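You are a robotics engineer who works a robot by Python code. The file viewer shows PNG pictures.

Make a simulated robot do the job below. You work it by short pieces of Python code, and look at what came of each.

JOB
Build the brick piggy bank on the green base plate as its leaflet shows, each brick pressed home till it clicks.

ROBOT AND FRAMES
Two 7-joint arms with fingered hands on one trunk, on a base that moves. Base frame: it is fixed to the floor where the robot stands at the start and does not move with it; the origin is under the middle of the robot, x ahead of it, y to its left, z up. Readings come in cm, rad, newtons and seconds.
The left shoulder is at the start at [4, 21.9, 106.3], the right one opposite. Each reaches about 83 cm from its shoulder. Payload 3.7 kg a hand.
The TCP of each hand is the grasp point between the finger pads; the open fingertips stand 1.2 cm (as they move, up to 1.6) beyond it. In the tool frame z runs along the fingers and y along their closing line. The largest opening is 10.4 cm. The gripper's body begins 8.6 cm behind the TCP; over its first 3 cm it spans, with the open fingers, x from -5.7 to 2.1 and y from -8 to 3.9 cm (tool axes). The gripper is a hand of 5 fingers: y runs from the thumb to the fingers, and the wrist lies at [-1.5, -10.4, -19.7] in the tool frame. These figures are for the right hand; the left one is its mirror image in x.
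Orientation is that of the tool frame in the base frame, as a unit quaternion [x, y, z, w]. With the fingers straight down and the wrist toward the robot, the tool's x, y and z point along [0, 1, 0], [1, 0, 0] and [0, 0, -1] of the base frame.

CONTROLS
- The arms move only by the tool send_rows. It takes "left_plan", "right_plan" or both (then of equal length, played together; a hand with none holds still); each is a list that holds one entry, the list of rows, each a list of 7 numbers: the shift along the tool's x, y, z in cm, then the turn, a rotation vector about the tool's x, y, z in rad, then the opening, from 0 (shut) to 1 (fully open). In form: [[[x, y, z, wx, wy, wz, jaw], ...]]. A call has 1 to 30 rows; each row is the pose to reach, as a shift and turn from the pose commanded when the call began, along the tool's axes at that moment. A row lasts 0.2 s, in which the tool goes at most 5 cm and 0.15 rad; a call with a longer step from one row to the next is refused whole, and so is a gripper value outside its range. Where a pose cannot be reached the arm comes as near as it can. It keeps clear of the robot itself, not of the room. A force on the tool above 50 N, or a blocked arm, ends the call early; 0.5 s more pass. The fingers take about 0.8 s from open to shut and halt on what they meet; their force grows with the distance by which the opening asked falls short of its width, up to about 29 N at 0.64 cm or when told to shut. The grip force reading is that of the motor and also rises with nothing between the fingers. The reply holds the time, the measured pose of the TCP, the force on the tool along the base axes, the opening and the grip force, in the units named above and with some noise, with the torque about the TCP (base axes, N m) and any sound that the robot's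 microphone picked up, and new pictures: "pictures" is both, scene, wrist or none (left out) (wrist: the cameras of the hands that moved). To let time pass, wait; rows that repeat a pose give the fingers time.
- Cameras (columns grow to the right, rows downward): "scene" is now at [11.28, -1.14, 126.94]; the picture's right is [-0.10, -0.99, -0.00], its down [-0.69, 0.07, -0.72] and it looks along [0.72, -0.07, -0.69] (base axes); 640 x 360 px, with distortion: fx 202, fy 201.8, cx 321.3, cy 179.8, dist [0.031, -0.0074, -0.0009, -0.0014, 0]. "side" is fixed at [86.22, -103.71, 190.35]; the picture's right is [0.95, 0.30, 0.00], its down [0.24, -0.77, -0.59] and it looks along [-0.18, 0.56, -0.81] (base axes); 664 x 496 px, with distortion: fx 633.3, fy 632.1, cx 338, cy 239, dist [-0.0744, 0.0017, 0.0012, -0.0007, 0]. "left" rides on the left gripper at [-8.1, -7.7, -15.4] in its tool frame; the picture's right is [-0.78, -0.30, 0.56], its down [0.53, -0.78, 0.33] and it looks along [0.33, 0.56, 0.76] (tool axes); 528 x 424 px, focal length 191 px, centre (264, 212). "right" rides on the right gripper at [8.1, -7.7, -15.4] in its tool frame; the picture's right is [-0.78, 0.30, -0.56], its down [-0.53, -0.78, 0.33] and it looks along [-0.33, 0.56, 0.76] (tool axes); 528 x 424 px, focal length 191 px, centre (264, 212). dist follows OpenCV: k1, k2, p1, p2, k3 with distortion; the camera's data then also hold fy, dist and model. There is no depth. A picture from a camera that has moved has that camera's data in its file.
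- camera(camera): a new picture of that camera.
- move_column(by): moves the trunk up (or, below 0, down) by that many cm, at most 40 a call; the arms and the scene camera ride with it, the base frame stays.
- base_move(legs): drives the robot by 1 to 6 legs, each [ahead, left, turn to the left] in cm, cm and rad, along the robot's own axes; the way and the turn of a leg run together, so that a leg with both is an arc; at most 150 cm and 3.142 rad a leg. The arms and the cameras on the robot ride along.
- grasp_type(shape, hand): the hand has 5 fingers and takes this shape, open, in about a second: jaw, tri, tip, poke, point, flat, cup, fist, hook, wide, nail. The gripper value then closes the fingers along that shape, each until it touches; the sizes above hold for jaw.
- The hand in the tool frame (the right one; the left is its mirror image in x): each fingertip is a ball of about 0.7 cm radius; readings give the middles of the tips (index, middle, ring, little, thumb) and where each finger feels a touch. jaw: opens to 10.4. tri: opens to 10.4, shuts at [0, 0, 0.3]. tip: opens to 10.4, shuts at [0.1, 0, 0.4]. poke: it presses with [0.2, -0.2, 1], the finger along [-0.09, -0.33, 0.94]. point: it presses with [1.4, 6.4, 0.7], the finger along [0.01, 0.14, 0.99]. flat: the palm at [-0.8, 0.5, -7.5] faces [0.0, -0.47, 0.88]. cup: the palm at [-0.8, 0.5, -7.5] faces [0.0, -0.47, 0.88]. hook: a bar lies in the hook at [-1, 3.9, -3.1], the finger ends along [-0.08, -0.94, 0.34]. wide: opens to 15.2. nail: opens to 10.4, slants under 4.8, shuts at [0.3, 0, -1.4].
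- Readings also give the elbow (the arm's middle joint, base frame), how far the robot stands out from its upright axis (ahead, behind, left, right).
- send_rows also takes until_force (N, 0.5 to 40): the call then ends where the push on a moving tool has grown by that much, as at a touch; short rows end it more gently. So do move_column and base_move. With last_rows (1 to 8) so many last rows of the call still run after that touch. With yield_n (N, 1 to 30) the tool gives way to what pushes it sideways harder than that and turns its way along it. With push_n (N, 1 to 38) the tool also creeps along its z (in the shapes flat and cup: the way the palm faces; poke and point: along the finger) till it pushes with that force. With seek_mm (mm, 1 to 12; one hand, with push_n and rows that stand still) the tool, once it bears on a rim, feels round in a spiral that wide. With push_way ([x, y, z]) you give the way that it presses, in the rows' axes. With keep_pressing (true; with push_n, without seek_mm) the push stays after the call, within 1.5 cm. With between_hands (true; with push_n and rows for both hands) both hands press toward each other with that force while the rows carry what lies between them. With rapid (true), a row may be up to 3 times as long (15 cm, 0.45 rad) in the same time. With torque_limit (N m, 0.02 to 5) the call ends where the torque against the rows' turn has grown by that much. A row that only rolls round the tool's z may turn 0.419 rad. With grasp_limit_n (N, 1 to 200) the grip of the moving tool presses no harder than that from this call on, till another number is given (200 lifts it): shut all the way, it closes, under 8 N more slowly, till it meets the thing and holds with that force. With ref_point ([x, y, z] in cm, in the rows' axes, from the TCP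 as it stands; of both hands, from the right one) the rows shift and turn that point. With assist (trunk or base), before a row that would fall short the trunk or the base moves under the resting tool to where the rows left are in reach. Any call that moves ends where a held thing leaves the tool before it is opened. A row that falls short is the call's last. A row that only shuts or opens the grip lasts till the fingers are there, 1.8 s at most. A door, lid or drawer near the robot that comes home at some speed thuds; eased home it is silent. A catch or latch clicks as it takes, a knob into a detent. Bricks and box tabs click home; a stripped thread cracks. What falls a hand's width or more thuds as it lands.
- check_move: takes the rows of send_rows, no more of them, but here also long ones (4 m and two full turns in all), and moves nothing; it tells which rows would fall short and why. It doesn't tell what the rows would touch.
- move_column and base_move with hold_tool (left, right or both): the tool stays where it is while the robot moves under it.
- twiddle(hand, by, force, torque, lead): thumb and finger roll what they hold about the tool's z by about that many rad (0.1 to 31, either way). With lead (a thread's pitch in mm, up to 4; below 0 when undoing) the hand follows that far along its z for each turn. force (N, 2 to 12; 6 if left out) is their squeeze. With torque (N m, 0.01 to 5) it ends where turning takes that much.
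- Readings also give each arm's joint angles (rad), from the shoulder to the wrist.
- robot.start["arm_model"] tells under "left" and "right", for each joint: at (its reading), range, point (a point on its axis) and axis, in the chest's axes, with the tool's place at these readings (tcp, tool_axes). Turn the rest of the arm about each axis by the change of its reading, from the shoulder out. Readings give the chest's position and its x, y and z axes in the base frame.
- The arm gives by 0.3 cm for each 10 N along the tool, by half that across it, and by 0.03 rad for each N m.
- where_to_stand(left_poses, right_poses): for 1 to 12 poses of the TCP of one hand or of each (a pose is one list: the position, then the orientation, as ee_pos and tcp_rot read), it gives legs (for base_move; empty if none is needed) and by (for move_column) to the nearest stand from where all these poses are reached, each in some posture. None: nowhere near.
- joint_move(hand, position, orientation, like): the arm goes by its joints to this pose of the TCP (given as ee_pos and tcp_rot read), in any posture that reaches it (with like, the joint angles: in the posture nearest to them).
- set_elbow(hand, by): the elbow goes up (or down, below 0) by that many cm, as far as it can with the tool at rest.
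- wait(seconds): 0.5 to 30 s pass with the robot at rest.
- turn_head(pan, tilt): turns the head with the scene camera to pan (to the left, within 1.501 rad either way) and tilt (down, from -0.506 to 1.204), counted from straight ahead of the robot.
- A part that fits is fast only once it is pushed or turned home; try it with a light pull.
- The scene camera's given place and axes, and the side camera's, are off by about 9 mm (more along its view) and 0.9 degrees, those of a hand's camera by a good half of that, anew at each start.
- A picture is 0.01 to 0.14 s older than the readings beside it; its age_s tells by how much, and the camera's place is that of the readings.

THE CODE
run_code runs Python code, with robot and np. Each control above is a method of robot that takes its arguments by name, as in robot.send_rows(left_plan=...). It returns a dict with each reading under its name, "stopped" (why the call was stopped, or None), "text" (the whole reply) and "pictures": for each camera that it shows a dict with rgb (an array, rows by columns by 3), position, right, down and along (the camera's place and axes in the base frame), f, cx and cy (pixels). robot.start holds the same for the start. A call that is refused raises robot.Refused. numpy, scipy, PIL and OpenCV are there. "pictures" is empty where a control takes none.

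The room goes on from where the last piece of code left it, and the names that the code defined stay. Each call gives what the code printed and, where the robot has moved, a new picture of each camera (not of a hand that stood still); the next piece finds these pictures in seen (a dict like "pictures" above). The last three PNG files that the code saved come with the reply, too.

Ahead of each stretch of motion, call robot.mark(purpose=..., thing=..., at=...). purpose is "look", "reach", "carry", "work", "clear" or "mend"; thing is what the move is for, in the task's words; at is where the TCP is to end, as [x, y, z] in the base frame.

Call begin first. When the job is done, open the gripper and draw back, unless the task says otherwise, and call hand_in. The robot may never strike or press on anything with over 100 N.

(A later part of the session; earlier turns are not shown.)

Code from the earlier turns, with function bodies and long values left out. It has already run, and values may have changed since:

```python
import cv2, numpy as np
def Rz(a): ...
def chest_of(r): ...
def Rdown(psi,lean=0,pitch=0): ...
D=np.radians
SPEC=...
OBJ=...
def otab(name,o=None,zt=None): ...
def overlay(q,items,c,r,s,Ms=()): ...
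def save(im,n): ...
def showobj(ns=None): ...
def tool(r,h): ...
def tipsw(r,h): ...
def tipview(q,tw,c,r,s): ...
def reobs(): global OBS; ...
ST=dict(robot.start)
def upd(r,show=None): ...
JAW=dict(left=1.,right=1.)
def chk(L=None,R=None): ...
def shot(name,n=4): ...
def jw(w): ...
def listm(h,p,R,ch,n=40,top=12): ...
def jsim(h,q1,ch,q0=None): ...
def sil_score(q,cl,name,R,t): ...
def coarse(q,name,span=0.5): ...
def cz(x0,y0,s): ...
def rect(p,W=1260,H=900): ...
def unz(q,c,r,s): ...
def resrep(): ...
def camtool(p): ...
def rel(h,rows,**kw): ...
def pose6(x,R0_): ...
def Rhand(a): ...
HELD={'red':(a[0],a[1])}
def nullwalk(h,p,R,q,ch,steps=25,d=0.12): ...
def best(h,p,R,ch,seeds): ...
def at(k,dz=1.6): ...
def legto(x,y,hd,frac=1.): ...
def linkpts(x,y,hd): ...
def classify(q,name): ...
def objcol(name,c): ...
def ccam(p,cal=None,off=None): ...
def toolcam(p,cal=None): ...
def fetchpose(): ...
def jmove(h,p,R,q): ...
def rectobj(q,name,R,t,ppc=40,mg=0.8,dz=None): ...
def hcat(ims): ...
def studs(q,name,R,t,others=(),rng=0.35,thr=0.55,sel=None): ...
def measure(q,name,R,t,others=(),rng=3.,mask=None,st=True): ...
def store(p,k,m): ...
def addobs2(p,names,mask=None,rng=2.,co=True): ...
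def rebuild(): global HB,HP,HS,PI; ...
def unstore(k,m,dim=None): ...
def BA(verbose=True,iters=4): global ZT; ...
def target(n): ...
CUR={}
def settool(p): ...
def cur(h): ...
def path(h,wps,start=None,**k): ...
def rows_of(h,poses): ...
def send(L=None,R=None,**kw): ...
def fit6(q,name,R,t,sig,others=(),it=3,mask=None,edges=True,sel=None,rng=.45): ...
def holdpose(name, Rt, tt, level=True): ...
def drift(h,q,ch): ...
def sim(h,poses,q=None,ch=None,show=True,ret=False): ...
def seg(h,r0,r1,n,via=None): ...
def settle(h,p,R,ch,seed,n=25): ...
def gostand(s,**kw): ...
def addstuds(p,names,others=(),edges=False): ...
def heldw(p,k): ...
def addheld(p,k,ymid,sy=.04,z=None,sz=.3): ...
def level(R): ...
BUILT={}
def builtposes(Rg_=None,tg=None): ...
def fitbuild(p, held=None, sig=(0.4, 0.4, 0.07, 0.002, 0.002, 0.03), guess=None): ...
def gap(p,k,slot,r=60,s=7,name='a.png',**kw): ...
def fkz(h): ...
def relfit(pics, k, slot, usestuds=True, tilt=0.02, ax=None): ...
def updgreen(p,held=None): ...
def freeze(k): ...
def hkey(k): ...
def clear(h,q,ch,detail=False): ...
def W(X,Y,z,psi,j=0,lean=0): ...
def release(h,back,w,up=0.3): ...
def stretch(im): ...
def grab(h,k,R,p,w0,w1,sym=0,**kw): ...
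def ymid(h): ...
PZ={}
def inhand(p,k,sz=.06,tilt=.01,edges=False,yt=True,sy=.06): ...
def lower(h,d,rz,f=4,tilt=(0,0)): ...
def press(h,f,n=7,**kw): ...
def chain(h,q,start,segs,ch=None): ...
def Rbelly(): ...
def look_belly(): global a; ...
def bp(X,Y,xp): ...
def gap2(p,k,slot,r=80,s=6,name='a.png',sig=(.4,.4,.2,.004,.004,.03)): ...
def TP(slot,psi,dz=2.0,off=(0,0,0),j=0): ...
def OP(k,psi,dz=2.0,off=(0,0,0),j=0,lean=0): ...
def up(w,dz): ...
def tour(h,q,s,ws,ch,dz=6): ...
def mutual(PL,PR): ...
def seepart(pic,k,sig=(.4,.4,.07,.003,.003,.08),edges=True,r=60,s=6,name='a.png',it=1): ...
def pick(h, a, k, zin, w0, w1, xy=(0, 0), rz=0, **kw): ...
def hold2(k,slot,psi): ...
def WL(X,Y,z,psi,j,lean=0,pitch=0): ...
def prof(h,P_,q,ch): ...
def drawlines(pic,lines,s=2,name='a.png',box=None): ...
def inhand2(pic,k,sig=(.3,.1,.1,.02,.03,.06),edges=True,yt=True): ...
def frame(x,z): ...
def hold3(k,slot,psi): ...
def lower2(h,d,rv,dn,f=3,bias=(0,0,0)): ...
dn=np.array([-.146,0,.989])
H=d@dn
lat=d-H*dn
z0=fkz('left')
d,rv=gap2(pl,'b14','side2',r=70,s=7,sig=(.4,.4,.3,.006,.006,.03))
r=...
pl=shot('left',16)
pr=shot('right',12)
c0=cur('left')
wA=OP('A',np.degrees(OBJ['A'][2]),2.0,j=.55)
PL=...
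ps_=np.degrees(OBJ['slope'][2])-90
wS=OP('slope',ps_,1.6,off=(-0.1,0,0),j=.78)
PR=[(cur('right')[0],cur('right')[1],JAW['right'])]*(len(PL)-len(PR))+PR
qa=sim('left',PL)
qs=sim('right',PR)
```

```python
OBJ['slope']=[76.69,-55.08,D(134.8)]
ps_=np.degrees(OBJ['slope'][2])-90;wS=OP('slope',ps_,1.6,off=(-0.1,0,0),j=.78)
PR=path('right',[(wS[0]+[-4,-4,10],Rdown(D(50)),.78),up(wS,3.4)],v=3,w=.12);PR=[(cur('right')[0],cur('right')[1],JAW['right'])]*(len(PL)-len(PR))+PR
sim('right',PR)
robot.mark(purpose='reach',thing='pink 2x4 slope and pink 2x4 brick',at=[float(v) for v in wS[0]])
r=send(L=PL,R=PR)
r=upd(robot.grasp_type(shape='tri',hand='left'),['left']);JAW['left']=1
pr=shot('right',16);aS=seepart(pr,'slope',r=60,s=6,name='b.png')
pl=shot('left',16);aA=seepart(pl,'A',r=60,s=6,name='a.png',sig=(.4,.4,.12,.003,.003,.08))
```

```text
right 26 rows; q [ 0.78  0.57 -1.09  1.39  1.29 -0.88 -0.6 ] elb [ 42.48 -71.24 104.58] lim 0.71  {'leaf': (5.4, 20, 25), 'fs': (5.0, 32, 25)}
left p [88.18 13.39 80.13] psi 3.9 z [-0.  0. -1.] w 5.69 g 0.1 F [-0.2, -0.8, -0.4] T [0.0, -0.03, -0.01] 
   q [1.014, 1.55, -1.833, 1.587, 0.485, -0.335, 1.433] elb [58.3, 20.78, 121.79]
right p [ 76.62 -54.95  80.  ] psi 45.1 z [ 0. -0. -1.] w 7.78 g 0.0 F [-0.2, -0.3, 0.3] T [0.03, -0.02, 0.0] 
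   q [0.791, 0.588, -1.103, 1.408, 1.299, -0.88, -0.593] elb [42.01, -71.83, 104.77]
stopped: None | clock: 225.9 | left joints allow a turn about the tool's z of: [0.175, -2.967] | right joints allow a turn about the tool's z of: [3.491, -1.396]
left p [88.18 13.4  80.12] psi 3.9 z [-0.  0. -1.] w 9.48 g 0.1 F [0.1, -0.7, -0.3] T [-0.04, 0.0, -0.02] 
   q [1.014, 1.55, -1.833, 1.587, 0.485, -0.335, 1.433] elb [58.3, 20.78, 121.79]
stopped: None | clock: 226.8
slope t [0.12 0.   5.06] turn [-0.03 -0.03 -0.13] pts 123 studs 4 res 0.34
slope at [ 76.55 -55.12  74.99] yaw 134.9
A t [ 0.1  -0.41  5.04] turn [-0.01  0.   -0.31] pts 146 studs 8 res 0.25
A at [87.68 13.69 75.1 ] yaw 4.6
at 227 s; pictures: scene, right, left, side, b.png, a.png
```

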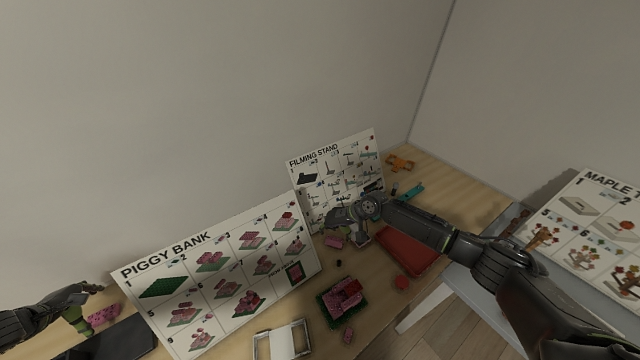

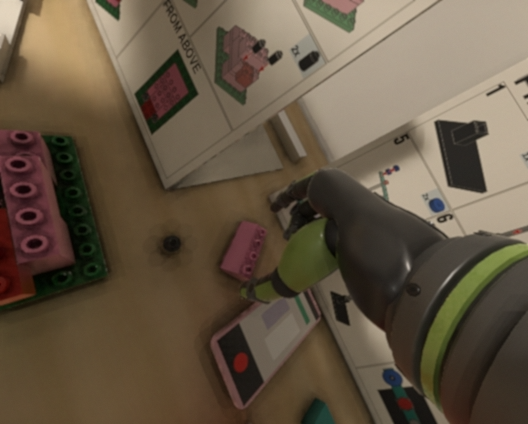

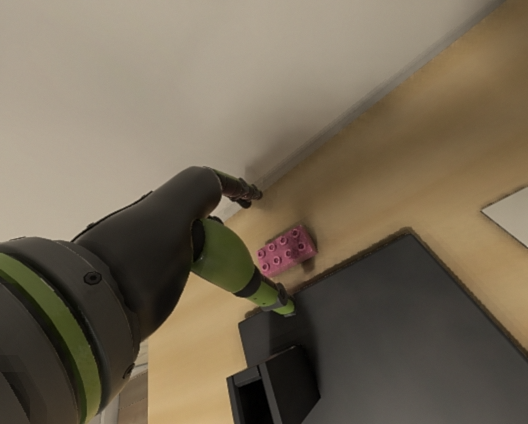

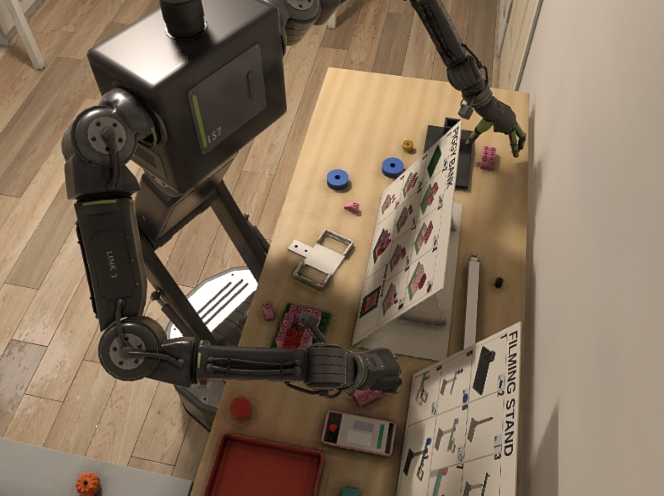

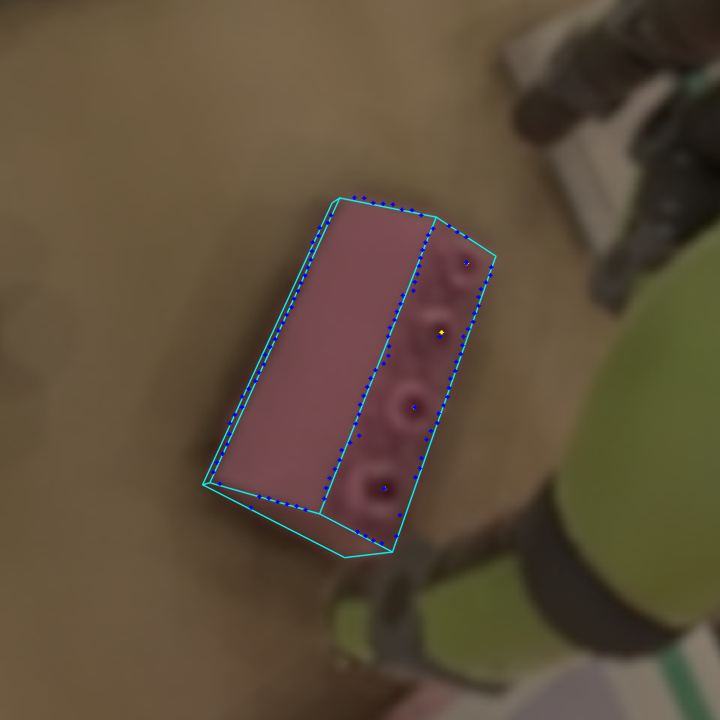

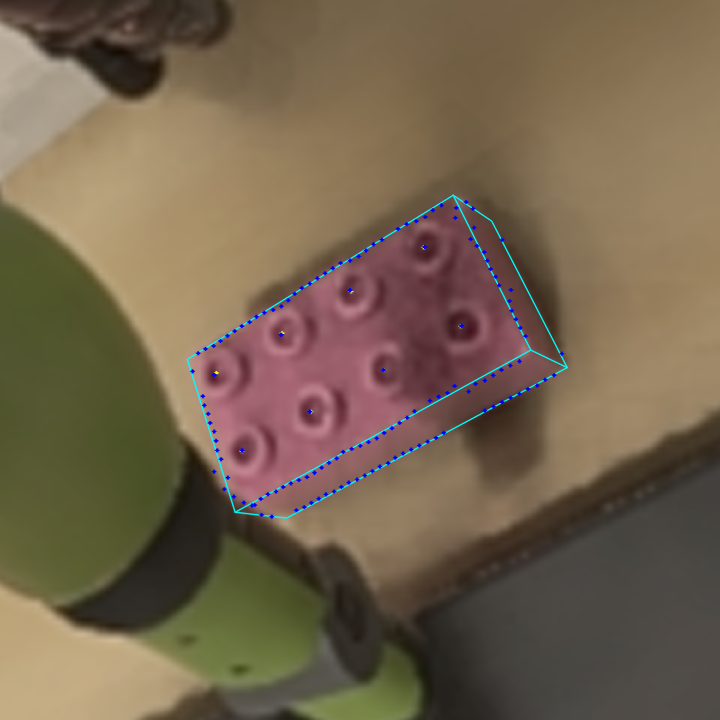

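```python
def pickrows(a,k,zin,w0,w1,xy,n=4,pre=()):
    xl=max([a[0][:,0],a[0][:,1]],key=lambda v:abs(v[1]));xl=xl*np.sign(xl[1]);rz=-np.arctan2(xl[0],xl[1]) if SPEC[k][3]!='round' else 0
    d=a[1]-Rz(rz)@np.array([xy[0],xy[1],zin]);f=np.linspace(0,1,n+1)[1:];f=1-(1-f)**1.4
    rows=[[d[0]*.5,d[1]*.5,z,0,0,rz*.5,jw(w0)] for z in pre]+[[d[0]*min(1,2*x),d[1]*min(1,2*x),d[2]*x,0,0,rz*min(1,2*x),jw(w0)] for x in f];rows+=[rows[-1][:6]+[jw(w1)],rows[-1][:6]+[0]]
    HELD[k]=(Rz(-rz)@a[0],np.array([xy[0],xy[1],zin]));PZ[k]=zin;print(k,d,np.degrees(rz));return [[float(v) for v in x] for x in rows]
RL=pickrows(aA,'A',2.05,4.5,3.7,(0,-0.02),pre=(0.1,0.3));RR=pickrows(aS,'slope',1.6,7.4,6.8,(0.08,-0.03),pre=(0.1,0.3))
r=upd(robot.send_rows(left_plan=[RL],right_plan=[RR]),['left','right']);JAW['left']=JAW['right']=0;CUR.clear();print(ST['left_fingertips'],ST['right_fingertips'])
pr=shot('right',16);aS=inhand2(pr,'slope',sig=(.3,.1,.1,.01,.01,.06));pl=shot('left',16);aA=inhand2(pl,'A',sig=(.3,.1,.1,.01,.01,.06))
save(hcat([overlay(toolcam(pl),[('A',aA[0],aA[1])],(0,0,1),60,6,[aA[2]]),overlay(toolcam(pr),[('slope',aS[0],aS[1])],(0,0,1),60,6,[aS[2]])]),'a.png')
```

```text
A [ 0.1  -0.39  2.99] -0.5165489503371569
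slope [0.04 0.03 3.46] 0.00575824457869629
left p [87.52 13.58 77.02] psi 4.8 z [-0. -0. -1.] w 2.65 g 28.7 F [0.1, 0.4, 1.2] T [-0.03, -0.02, -0.01] 
   q [1.005, 1.478, -1.937, 1.517, 0.173, -0.302, 1.799] elb [59.89, 19.62, 120.5]
right p [ 76.7  -55.13  76.58] psi 45.1 z [ 0.   -0.01 -1.  ] w 5.25 g 28.7 F [-0.4, 1.0, -0.1] T [0.0, -0.04, 0.02] 
   q [0.749, 0.539, -1.108, 1.297, 1.312, -0.822, -0.688] elb [42.43, -70.24, 103.8]
stopped: None | clock: 230.3 | left_mean force: [0.09, 0.05, 0.18] | left_touch: [[-0.87, 1.63, 0.38], [0.92, 1.7, 0.28], -, -, [-0.19, -1.38, 0.26]] | right_mean force: [-0.16, 0.16, 0.18] | right_touch: [[1.08, 3.11, 0.49], -, -, -, [-0.57, -3.06, 0.33]] | left joints allow a turn about the tool's z of: [1.745, -2.793] | right joints allow a turn about the tool's z of: [3.142, -1.047]
[[-0.86, 2.14, 0.44], [0.94, 2.18, 0.28], [2.5, -0.73, -6.15], [3.62, -0.79, -6.71], [-0.1, -1.87, 0.16]] [[1.15, 3.39, 0.51], [-0.92, -0.31, -5.58], [-2.52, -0.61, -6.31], [-3.51, -0.84, -6.85], [-0.68, -3.54, 0.3]]
slope t [0.37 0.01 1.66] turn [  0.41   0.01 -12.82] pts 116 studs 4 res 0.48
up in tool [  -0.47    0.36 -100.  ] x [ 97.51 -22.18  -0.54]
A t [-0.02  0.16  1.92] turn [ 0.23  0.5  -0.02] pts 79 studs 5 res 0.23
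up in tool [  -0.62   -0.03 -100.  ] x [  0.04 100.    -0.03]
at 230 s; pictures: scene, right, left, side, a.png
```

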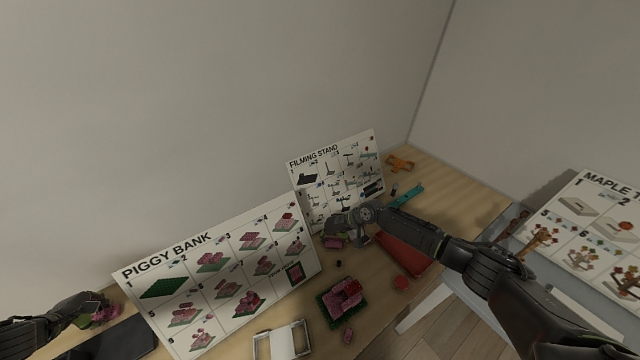

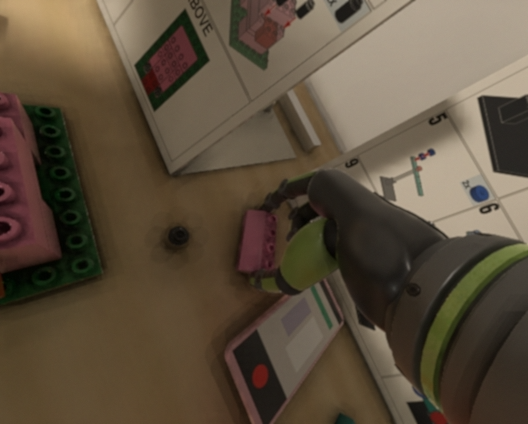

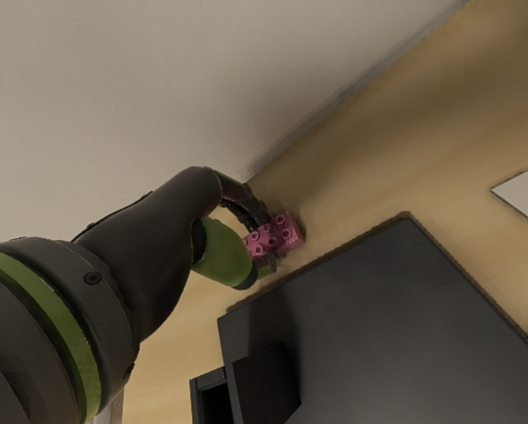

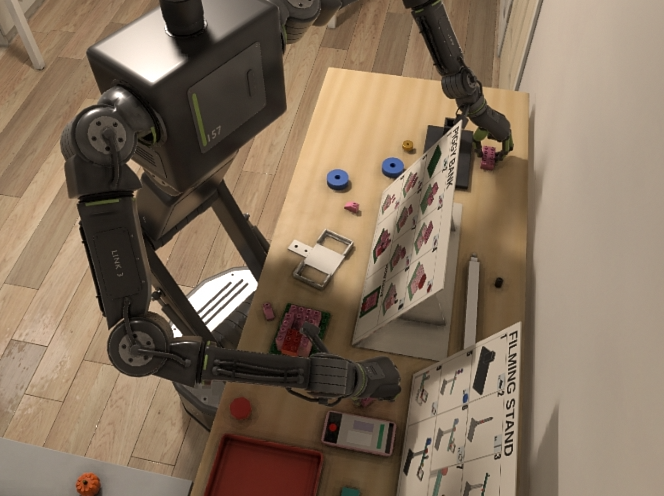

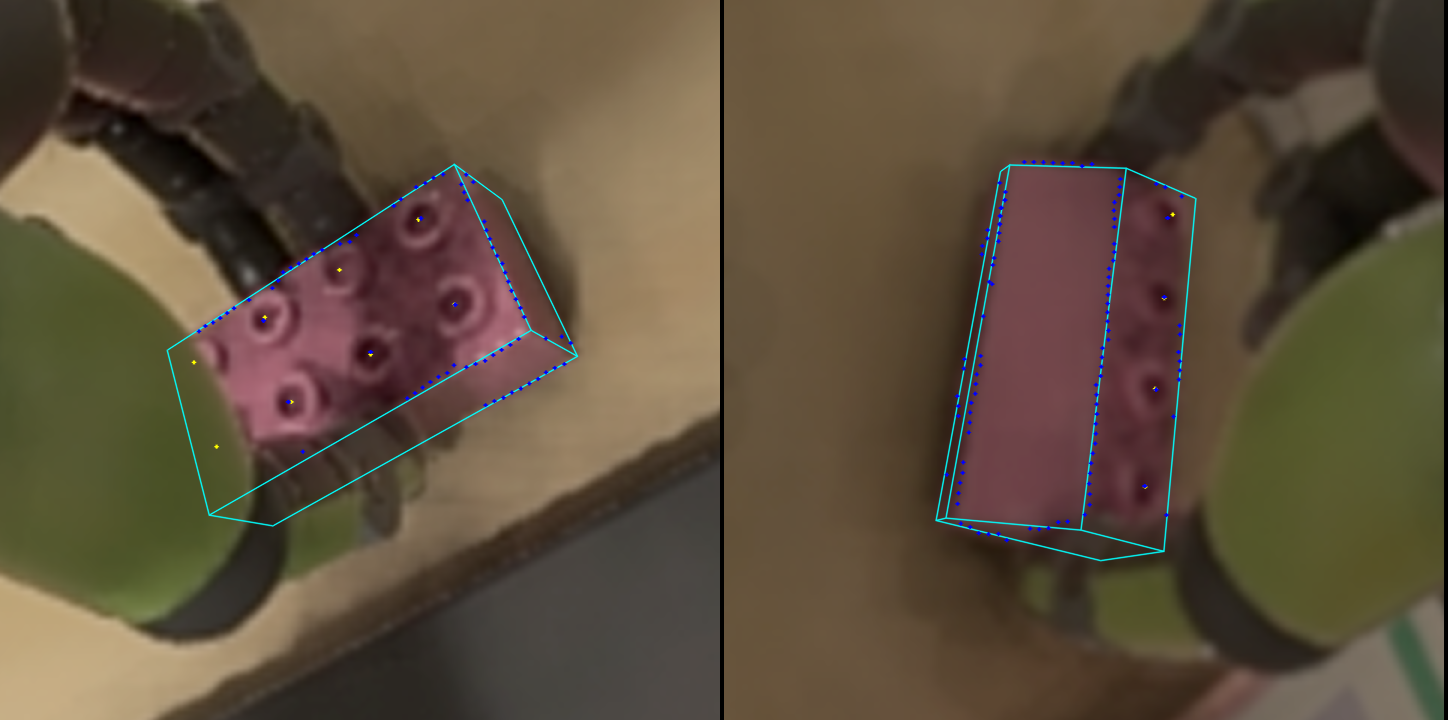

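```python
robot.mark(purpose='mend',thing='pink 2x4 slope',at=[76.7,-55.1,76.6])
r=rel('right',[[0,0,0,0,0,0,0]]*3,grasp_limit_n=12);print(ST['right_fingertips'])
pr=shot('right',16);tp=pr['tips'];yw=-np.arctan2(tp[0,0]-tp[4,0],tp[0,1]-tp[4,1]);print(np.degrees(yw))
HELD['slope']=(Rz(yw*.87+D(12.8))@HELD['slope'][0],np.array([(tp[0,0]+tp[4,0])/2+.12,0,1.62]))
aS=inhand2(pr,'slope',sig=(.3,.1,.1,.01,.01,.1));aS=inhand2(pr,'slope',sig=(.3,.1,.1,.01,.01,.1))
save(hcat([overlay(toolcam(pr),[('slope',aS[0],aS[1])],(0,0,1),60,6,[aS[2]]),tipview(toolcam(pr),pr['tips'][[0,4]],(0,0,1),60,6)]),'a.png')
```

```text
right p [ 76.71 -55.13  76.57] psi 45.1 z [ 0.   -0.01 -1.  ] w 5.65 g 12.6 F [0.3, -0.3, -0.5] T [0.01, 0.03, 0.0] 
   q [0.749, 0.539, -1.108, 1.297, 1.312, -0.822, -0.688] elb [42.43, -70.24, 103.8]
stopped: None | clock: 231.4 | left_mean force: [0.03, 0.01, 0.31] | left_touch: [[-0.84, 1.82, 0.37], [0.88, 1.74, 0.26], -, -, [0.04, -1.39, 0.2]] | right_mean force: [0.0, -0.33, -0.03] | right_touch: [[0.03, 3.12, 0.45], -, -, -, [0.27, -3.28, 0.33]] | right joints allow a turn about the tool's z of: [3.142, -1.047]
[[0.0, 3.5, 0.49], [-0.86, -0.32, -5.89], [-2.5, -0.55, -6.61], [-3.68, -0.58, -7.0], [0.19, -3.76, 0.38]]
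1.4991341281577855
slope t [ 0.26 -0.06  1.59] turn [-0.35  0.25  2.54] pts 85 studs 4 res 0.3
up in tool [ -0.97  -0.42 -99.99] x [99.77  6.67 -0.99]
slope t [ 0.27 -0.06  1.58] turn [-0.19  0.22 -0.13] pts 91 studs 4 res 0.31
up in tool [ -1.36  -0.75 -99.99] x [99.78  6.44 -1.4 ]
at 231 s; pictures: scene, right, side, a.png
```

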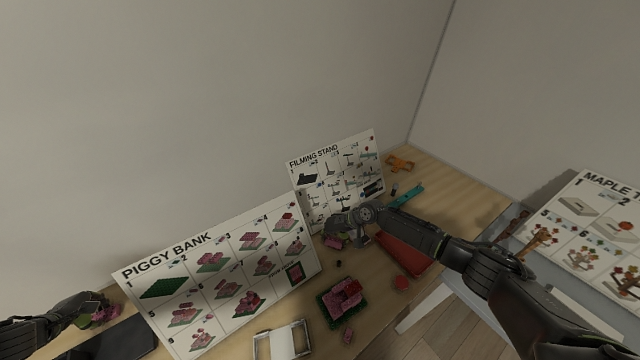

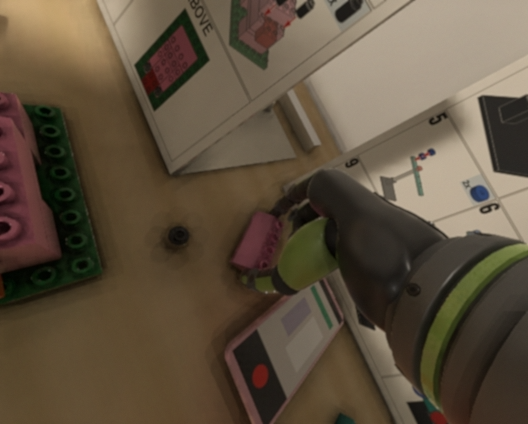

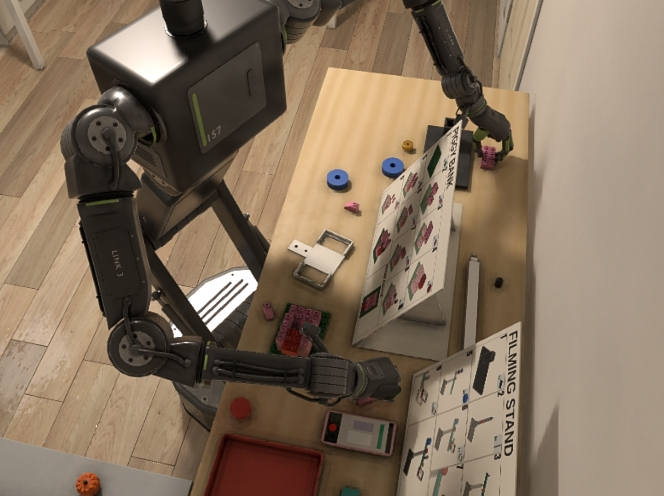

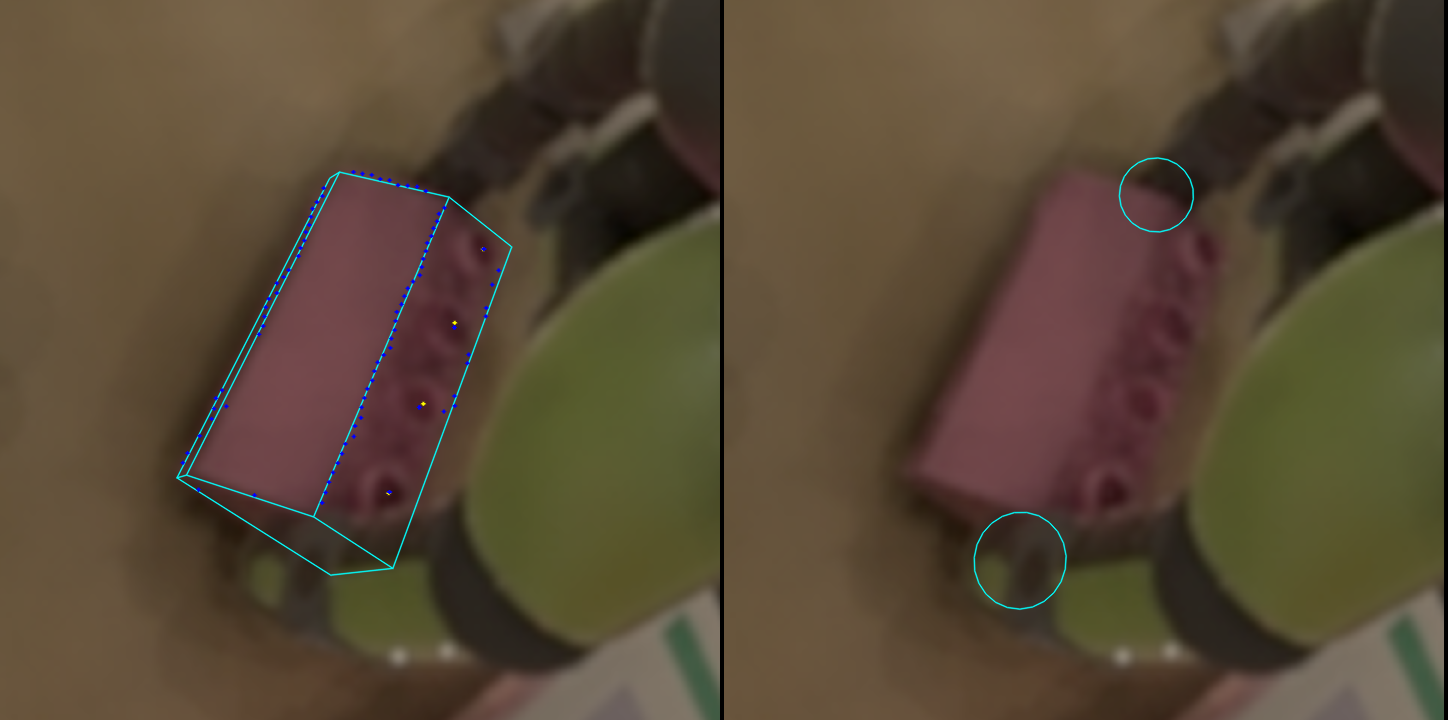

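```python
HELD['slope']=(frame(HELD['slope'][0][:,0],[0,0,-1]),HELD['slope'][1])
Rt,tt=target('rump');tS,RS=holdpose('slope',Rt,tt);out=otab('green')[0]@np.array([-1,0,0]);print(tS,np.degrees(np.arctan2(RS[1,1],RS[0,1])),out)
settool(pr);pl=shot('left',8);settool(pl);c0=cur('right');c1=cur('left')
PR=path('right',[(c0[0]+[-.5,0,3.5],Rdown(D(43)),0),(np.array([66.5,-50,85.5]),Rdown(D(24)),0),(tS+out*.8+[0,0,4.5],RS,0),(tS+out*.4+[0,0,1.3],RS,0)],v=2.8,w=.11)
PL=path('left',[(c1[0]+[0.3,-0.2,4],c1[1],0),W(89.5,2,94,2),W(86,-13,106.5,-18),W(80,-24,109,-33)],v=3.8,w=.12)
n=max(len(PL),len(PR));print(len(PL),len(PR));PL+=[PL[-1]]*(n-len(PL));PR+=[PR[-1]]*(n-len(PR))
sim('left',PL);q=sim('right',PR);sim('right',[(tS,RS,0)]*25,q=q);mm=mutual(PL,PR);chk(L=PL,R=PR)
```

```text
[ 59.   -44.4   79.79] 5.678650942062535 [-0.03  1.    0.  ]
15 13
left 15 rows; q [ 1.39  1.39 -1.16  2.29  1.28 -1.27  0.72] elb [ 63.72  17.96 122.83] lim 0.23  {'leaf': (4.3, 31, 12), 'post': (2.6, 25, 0), 'wall': (6.6, 20, 4)}
right 15 rows; q [ 0.25  0.67 -1.14  2.25  0.03 -1.25  0.84] elb [ 29.69 -68.77  98.82] lim 0.17  {'leaf': (3.7, 20, 3), 'fs': (4.2, 32, 0), 'self': (3.2, 14, 10)}
right 25 rows; q [ 0.23  0.68 -1.14  2.22  0.02 -1.2   0.84] elb [ 29.14 -68.75  98.81] lim 0.3  {'leaf': (7.8, 28, 0), 'self': (5.7, 12, 0)}
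between arms [40. 40. 40. 41. 41. 41. 41. 38. 36. 34. 32. 34. 34. 34. 33.]
every row is in reach
left fingertips at the last pose, as now bent (base frame): [[83.4, -17.7, 108.5], [84.4, -16.2, 108.6], [83.0, -13.4, 115.4], [83.6, -12.4, 115.9], [80.4, -14.8, 108.7]]
right fingertips at the last pose, as now bent (base frame): [[62.6, -43.7, 80.8], [58.9, -44.9, 87.1], [58.9, -46.6, 87.8], [58.9, -47.8, 88.2], [55.4, -44.2, 80.9]]
at 231 s; pictures: scene, side
```

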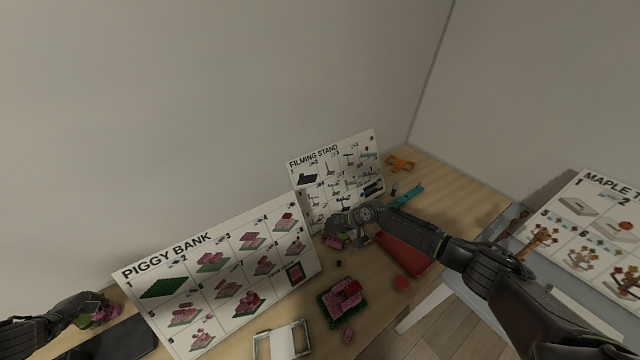

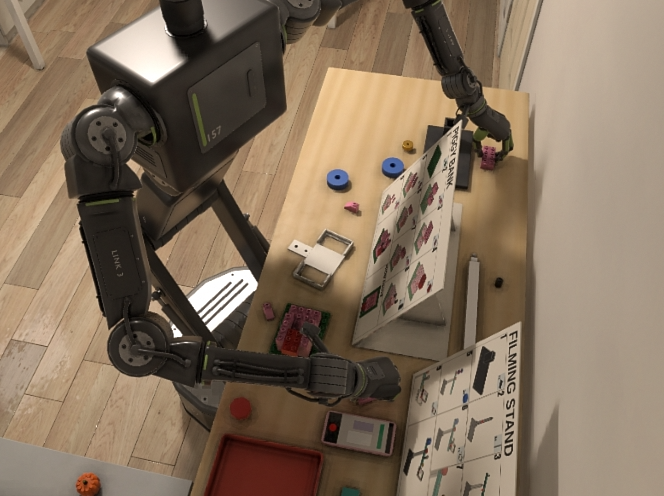

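```python
robot.mark(purpose='carry',thing='pink 2x4 slope (rump)',at=[float(v) for v in tS])
r=send(L=PL,R=PR);print(ST['right_fingertips'])
pr=shot('right',16);aS=inhand2(pr,'slope',sig=(.3,.1,.1,.015,.015,.1));d,rv=gap2(pr,'slope','rump',r=70,s=7,sig=(.4,.4,.1,.003,.003,.03))
pl=shot('left',16);aA=inhand2(pl,'A',sig=(.3,.1,.1,.015,.015,.06))
```

```text
left p [ 82.13 -15.91 108.99] psi -33.3 z [ 0.  0. -1.] w 2.56 g 28.5 F [-0.7, -0.9, -0.7] T [-0.01, -0.04, 0.0] 
   q [1.438, 1.393, -1.218, 2.274, 1.286, -1.25, 0.705] elb [63.54, 17.78, 123.34]
right p [ 59.28 -44.04  81.25] psi 5.5 z [-0.  0. -1.] w 5.69 g 12.2 F [-0.9, -0.9, 0.2] T [-0.01, -0.01, -0.02] 
   q [0.26, 0.663, -1.14, 2.255, 0.038, -1.264, 0.841] elb [29.67, -68.82, 98.64]
stopped: None | clock: 234.9 | left_touch: [[-0.8, 1.86, 0.39], [0.96, 1.8, 0.22], -, -, [-0.01, -1.4, 0.18]] | right_touch: [[0.05, 3.09, 0.39], -, -, -, [-0.09, -3.32, 0.29]] | left joints allow a turn about the tool's z of: [3.665, -2.269] | right joints allow a turn about the tool's z of: [1.571, -4.887]
[[0.0, 3.5, 0.49], [-0.86, -0.32, -5.89], [-2.5, -0.55, -6.61], [-3.68, -0.58, -7.0], [-0.08, -3.82, 0.22]]
slope t [ 0.27 -0.14  1.46] turn [-0.6   0.19 -5.04] pts 152 studs 3 res 0.52
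up in tool [ -0.38  -1.03 -99.99] x [99.97 -2.35 -0.35]
build {'green': (10, [-0.18, 0.02]), 'red': (1, [0.34, -0.2]), 'a14': (1, [0.31, -0.01])} res 0.15 shift [ 0.06  0.05 -0.05] [-0.03 -0.09  0.17]
TO GO (tool axes) [-0.35 -0.14  1.55] turn deg [ 0.65 -0.38  4.97] build up in tool [   0.32    0.11 -100.  ]
A t [0.04 0.17 1.94] turn [0.4  0.43 0.91] pts 105 studs 5 res 0.15
up in tool [ -1.37   0.65 -99.99] x [-1.54 99.99  0.67]
at 235 s; pictures: scene, right, left, side, a.png
```

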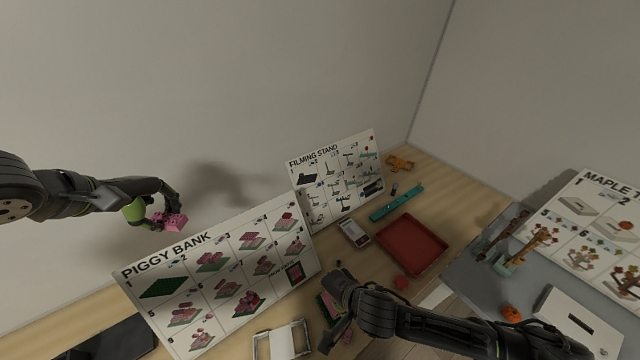

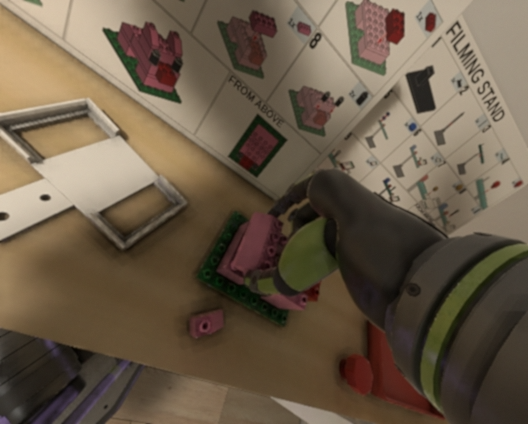

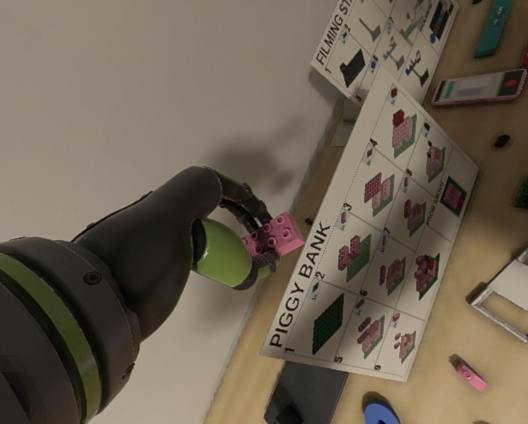

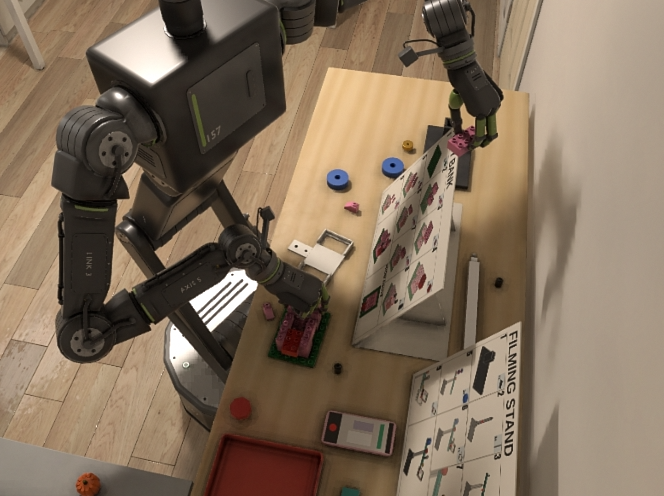

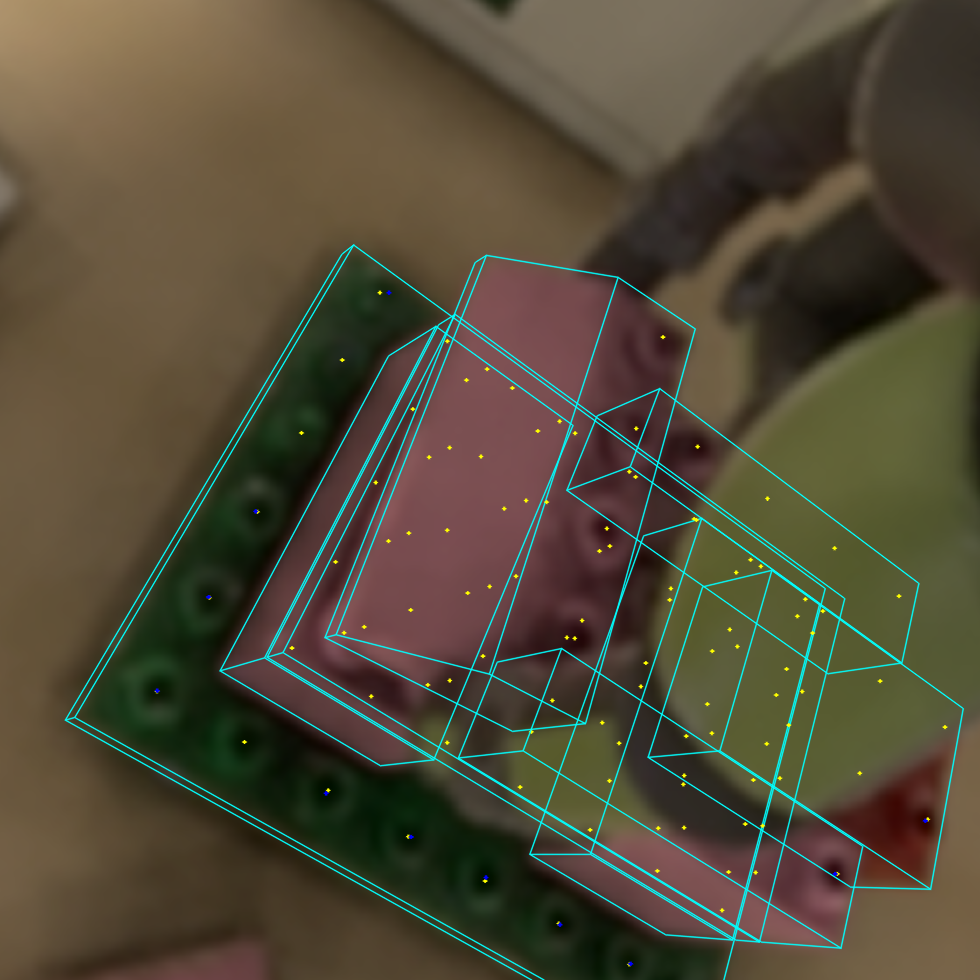

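```python
HELD['slope']=(frame(HELD['slope'][0][:,0],[0,0,-1]),np.r_[HELD['slope'][1][:2],1.53])
aS=inhand2(pr,'slope',sig=(.3,.06,.06,.008,.008,.1));d,rv=gap2(pr,'slope','rump',r=70,s=7,sig=(.4,.4,.1,.003,.003,.03))
robot.mark(purpose='work',thing='pink 2x4 slope (rump)',at=[float(v) for v in tS])
r=lower2('right',d,[0,0,rv[2]],[0,0,1],bias=(0.04,0,0));print(ST['right_fingertips'])
pr=shot('right',16);aS=inhand2(pr,'slope',sig=(.3,.06,.06,.015,.015,.1));d,rv=gap2(pr,'slope','rump',r=70,s=7,sig=(.4,.4,.1,.003,.003,.03))
```

```text
slope t [ 0.26 -0.15  1.48] turn [-0.32  0.12 -0.01] pts 152 studs 3 res 0.52
up in tool [  -0.21   -0.56 -100.  ] x [99.97 -2.37 -0.2 ]
build {'green': (10, [-0.18, 0.02]), 'red': (1, [0.34, -0.2]), 'a14': (1, [0.31, -0.01])} res 0.15 shift [ 0.06  0.05 -0.05] [-0.03 -0.09  0.17]
TO GO (tool axes) [-0.33 -0.15  1.53] turn deg [ 0.38 -0.29  4.98] build up in tool [   0.32    0.11 -100.  ]
right p [ 59.01 -44.16  80.25] psi 0.6 z [-0.  0. -1.] w 5.72 g 11.4 F [0.2, 0.6, 0.1] T [-0.01, 0.02, 0.0] 
   q [0.215, 0.641, -1.127, 2.231, -0.031, -1.286, 0.902] elb [29.11, -68.02, 97.84]
stopped: stopped in row 5 (right hand): the force on the tool changed by as much as was asked; the commanded pose now lies on the row's line, as far along as the tool got | clock: 236.4 | left_touch: [[-0.79, 1.81, 0.48], [0.82, 1.75, 0.29], -, -, [-0.06, -1.49, 0.18]] | right_touch: [[-0.01, 3.05, 0.37], -, -, -, [-0.09, -3.32, 0.27]] | right joints allow a turn about the tool's z of: [1.396, -4.887] | stopped in row 5 (right hand): the force on the tool changed by as much as was asked; the commanded pose now lies on the row's line, as far along as the tool got
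moved [-0.19 -0.34 -1.06] of 1.53
[[0.0, 3.5, 0.49], [-0.86, -0.32, -5.89], [-2.5, -0.55, -6.61], [-3.68, -0.58, -7.0], [-0.08, -3.82, 0.22]]
slope t [ 0.24 -0.13  1.48] turn [0.13 0.06 1.44] pts 158 studs 3 res 0.39
up in tool [  -0.3    -0.34 -100.  ] x [100.     0.14  -0.3 ]
build {'green': (8, [-0.07, -0.04]), 'a14': (1, [0.1, 0.19])} res 0.21 shift [ 0.06 -0.24 -0.11] [-0.03  0.04  1.35]
TO GO (tool axes) [-0.   -0.01  0.41] turn deg [ 0.16 -0.19 -0.03] build up in tool [   0.04   -0.06 -100.  ]
at 236 s; pictures: scene, right, side, a.png
```

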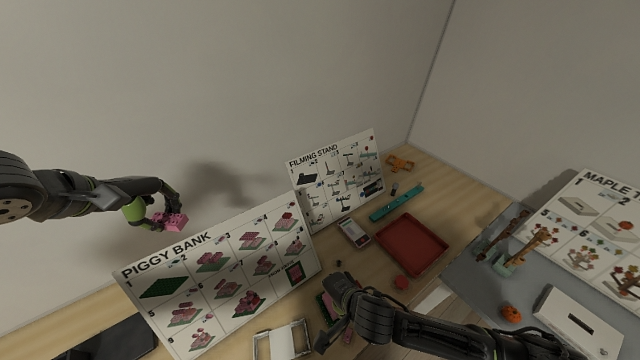

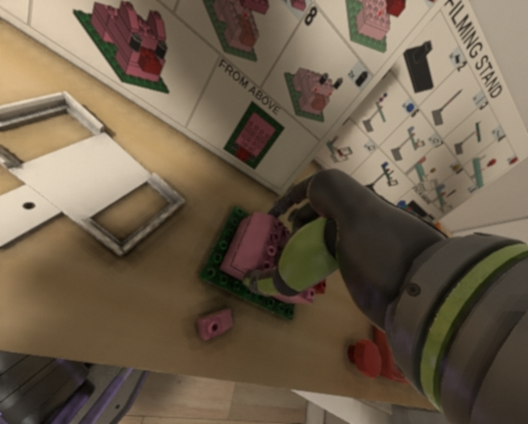

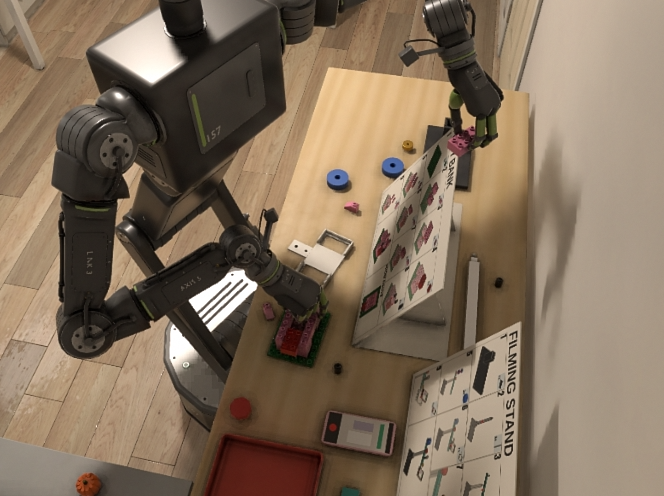

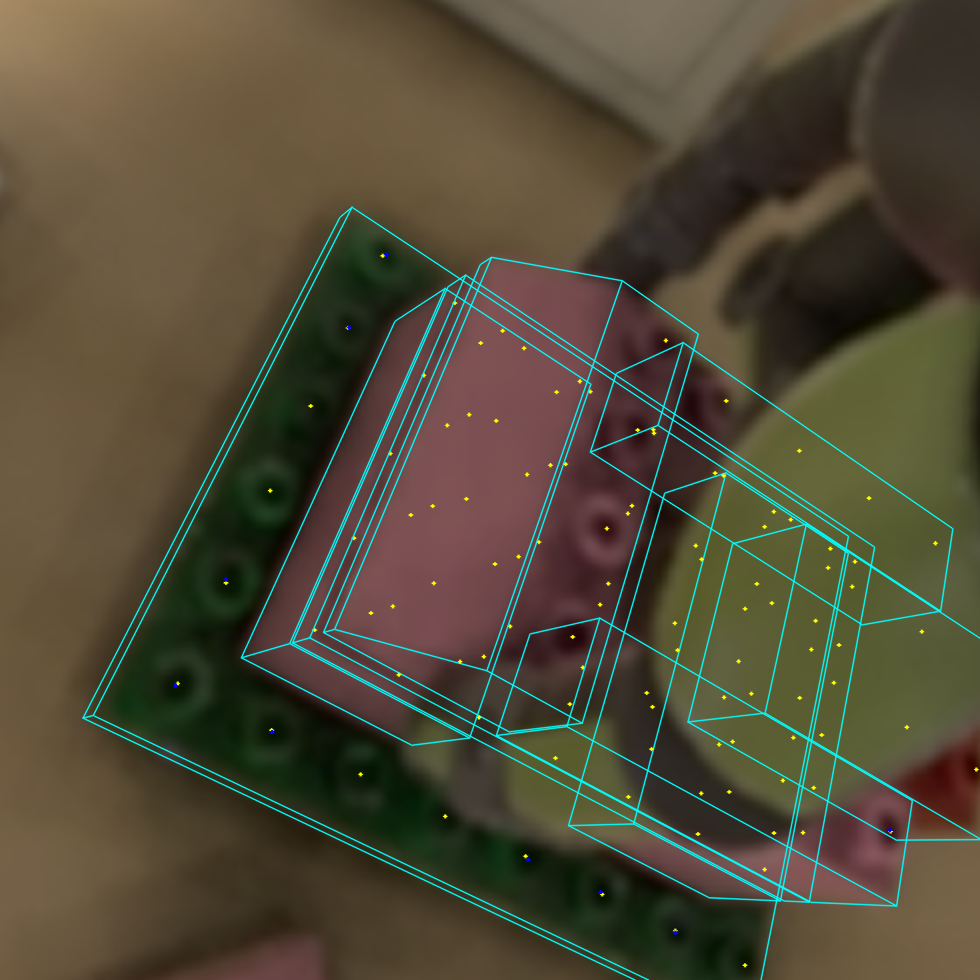

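```python
z0=fkz('right');r=rel('right',[[0,0,0,0,0,0,0]]*5,push_n=10);print(fkz('right')-z0,'HEARD',r.get('heard'));CUR.clear()
pr=shot('right',16);aS=inhand2(pr,'slope',sig=(.3,.06,.1,.015,.015,.1));d,rv=gap2(pr,'slope','rump',r=70,s=7,sig=(.4,.4,.1,.003,.003,.03))
if np.hypot(d[0],d[1])<.13 and d[2]<.33:
    z0=fkz('right');r=rel('right',[[0,0,0,0,0,0,0]]*8,push_n=30,grasp_limit_n=200);print(fkz('right')-z0,'HEARD',r.get('heard'),ST['right_fingertips']);CUR.clear()
    pr=shot('right',16);aS=inhand2(pr,'slope',sig=(.3,.06,.3,.03,.03,.1));d,rv=gap2(pr,'slope','rump',r=70,s=7,sig=(.4,.4,.3,.006,.006,.03))
```

```text
right p [ 59.02 -44.22  80.  ] psi 0.6 z [ 0.  0. -1.] w 5.7 g 12.1 F [-1.7, -0.6, 9.4] T [-0.01, 0.02, 0.02] 
   q [0.211, 0.641, -1.127, 2.224, -0.038, -1.274, 0.904] elb [28.87, -67.93, 97.84]
stopped: None | clock: 237.6 | left_mean force: [0.15, 0.06, -0.28] | left_touch: [[-0.79, 1.77, 0.42], [0.97, 1.77, 0.29], -, -, [0.04, -1.39, 0.16]] | right_mean force: [-1.3, -1.15, 7.85] | right_touch: [[-0.04, 3.0, 0.44], -, -, -, [-0.09, -3.31, 0.29]] | right joints allow a turn about the tool's z of: [1.571, -4.887]
[ 0.08  0.01 -0.2 ] HEARD None
slope t [ 0.16 -0.14  1.5 ] turn [ 0.54  0.35 -0.74] pts 154 studs 4 res 0.48
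up in tool [ -0.91   0.61 -99.99] x [99.99 -1.14 -0.92]
build {'green': (9, [-0.02, 0.0]), 'red': (1, [1.01, 0.17]), 'a14': (1, [0.14, -0.0])} res 0.16 shift [-0.02 -0.1  -0.12] [-0.    0.06  1.13]
TO GO (tool axes) [ 0.04 -0.04  0.23] turn deg [-0.11 -0.51  0.6 ] build up in tool [  -0.03    0.4  -100.  ]
right p [ 59.03 -44.35  79.52] psi 0.6 z [ 0.01  0.01 -1.  ] w 5.14 g 29.0 F [-4.6, -2.3, 29.3] T [-0.06, 0.21, -0.11] 
   q [0.204, 0.635, -1.126, 2.203, -0.047, -1.251, 0.908] elb [28.79, -67.51, 97.78]
stopped: None | clock: 239.4 | left_mean force: [-0.24, -0.04, -0.13] | left_touch: [[-0.68, 1.69, 0.27], [0.97, 1.69, 0.34], -, -, [0.0, -1.44, 0.22]] | right_mean force: [-3.56, -1.99, 24.53] | right_touch: [[-0.04, 3.05, 0.4], -, -, -, [-0.12, -3.43, 0.39]] | right joints allow a turn about the tool's z of: [1.571, -4.887] | heard: click
[ 0.21  0.13 -0.55] HEARD click [[-0.06, 3.32, 0.35], [-0.86, -0.32, -5.89], [-2.49, -0.36, -6.56], [-3.68, -0.58, -7.0], [-0.08, -3.82, 0.22]]
slope t [ 0.07 -0.17  1.39] turn [0.76 0.45 0.1 ] pts 141 studs 4 res 0.45
up in tool [ -1.7    1.93 -99.97] x [99.98 -0.94 -1.72]
build {'green': (10, [0.02, 0.14]), 'red': (1, [0.32, 0.19]), 'a14': (1, [-0.03, 0.05])} res 0.19 shift [ 0.23 -0.19 -0.06] [0.16 0.23 1.15]
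TO GO (tool axes) [ 0.1  -0.09 -0.16] turn deg [-0.57 -1.06  0.24] build up in tool [   0.15    0.94 -100.  ]
at 239 s; pictures: scene, right, side, a.png
```

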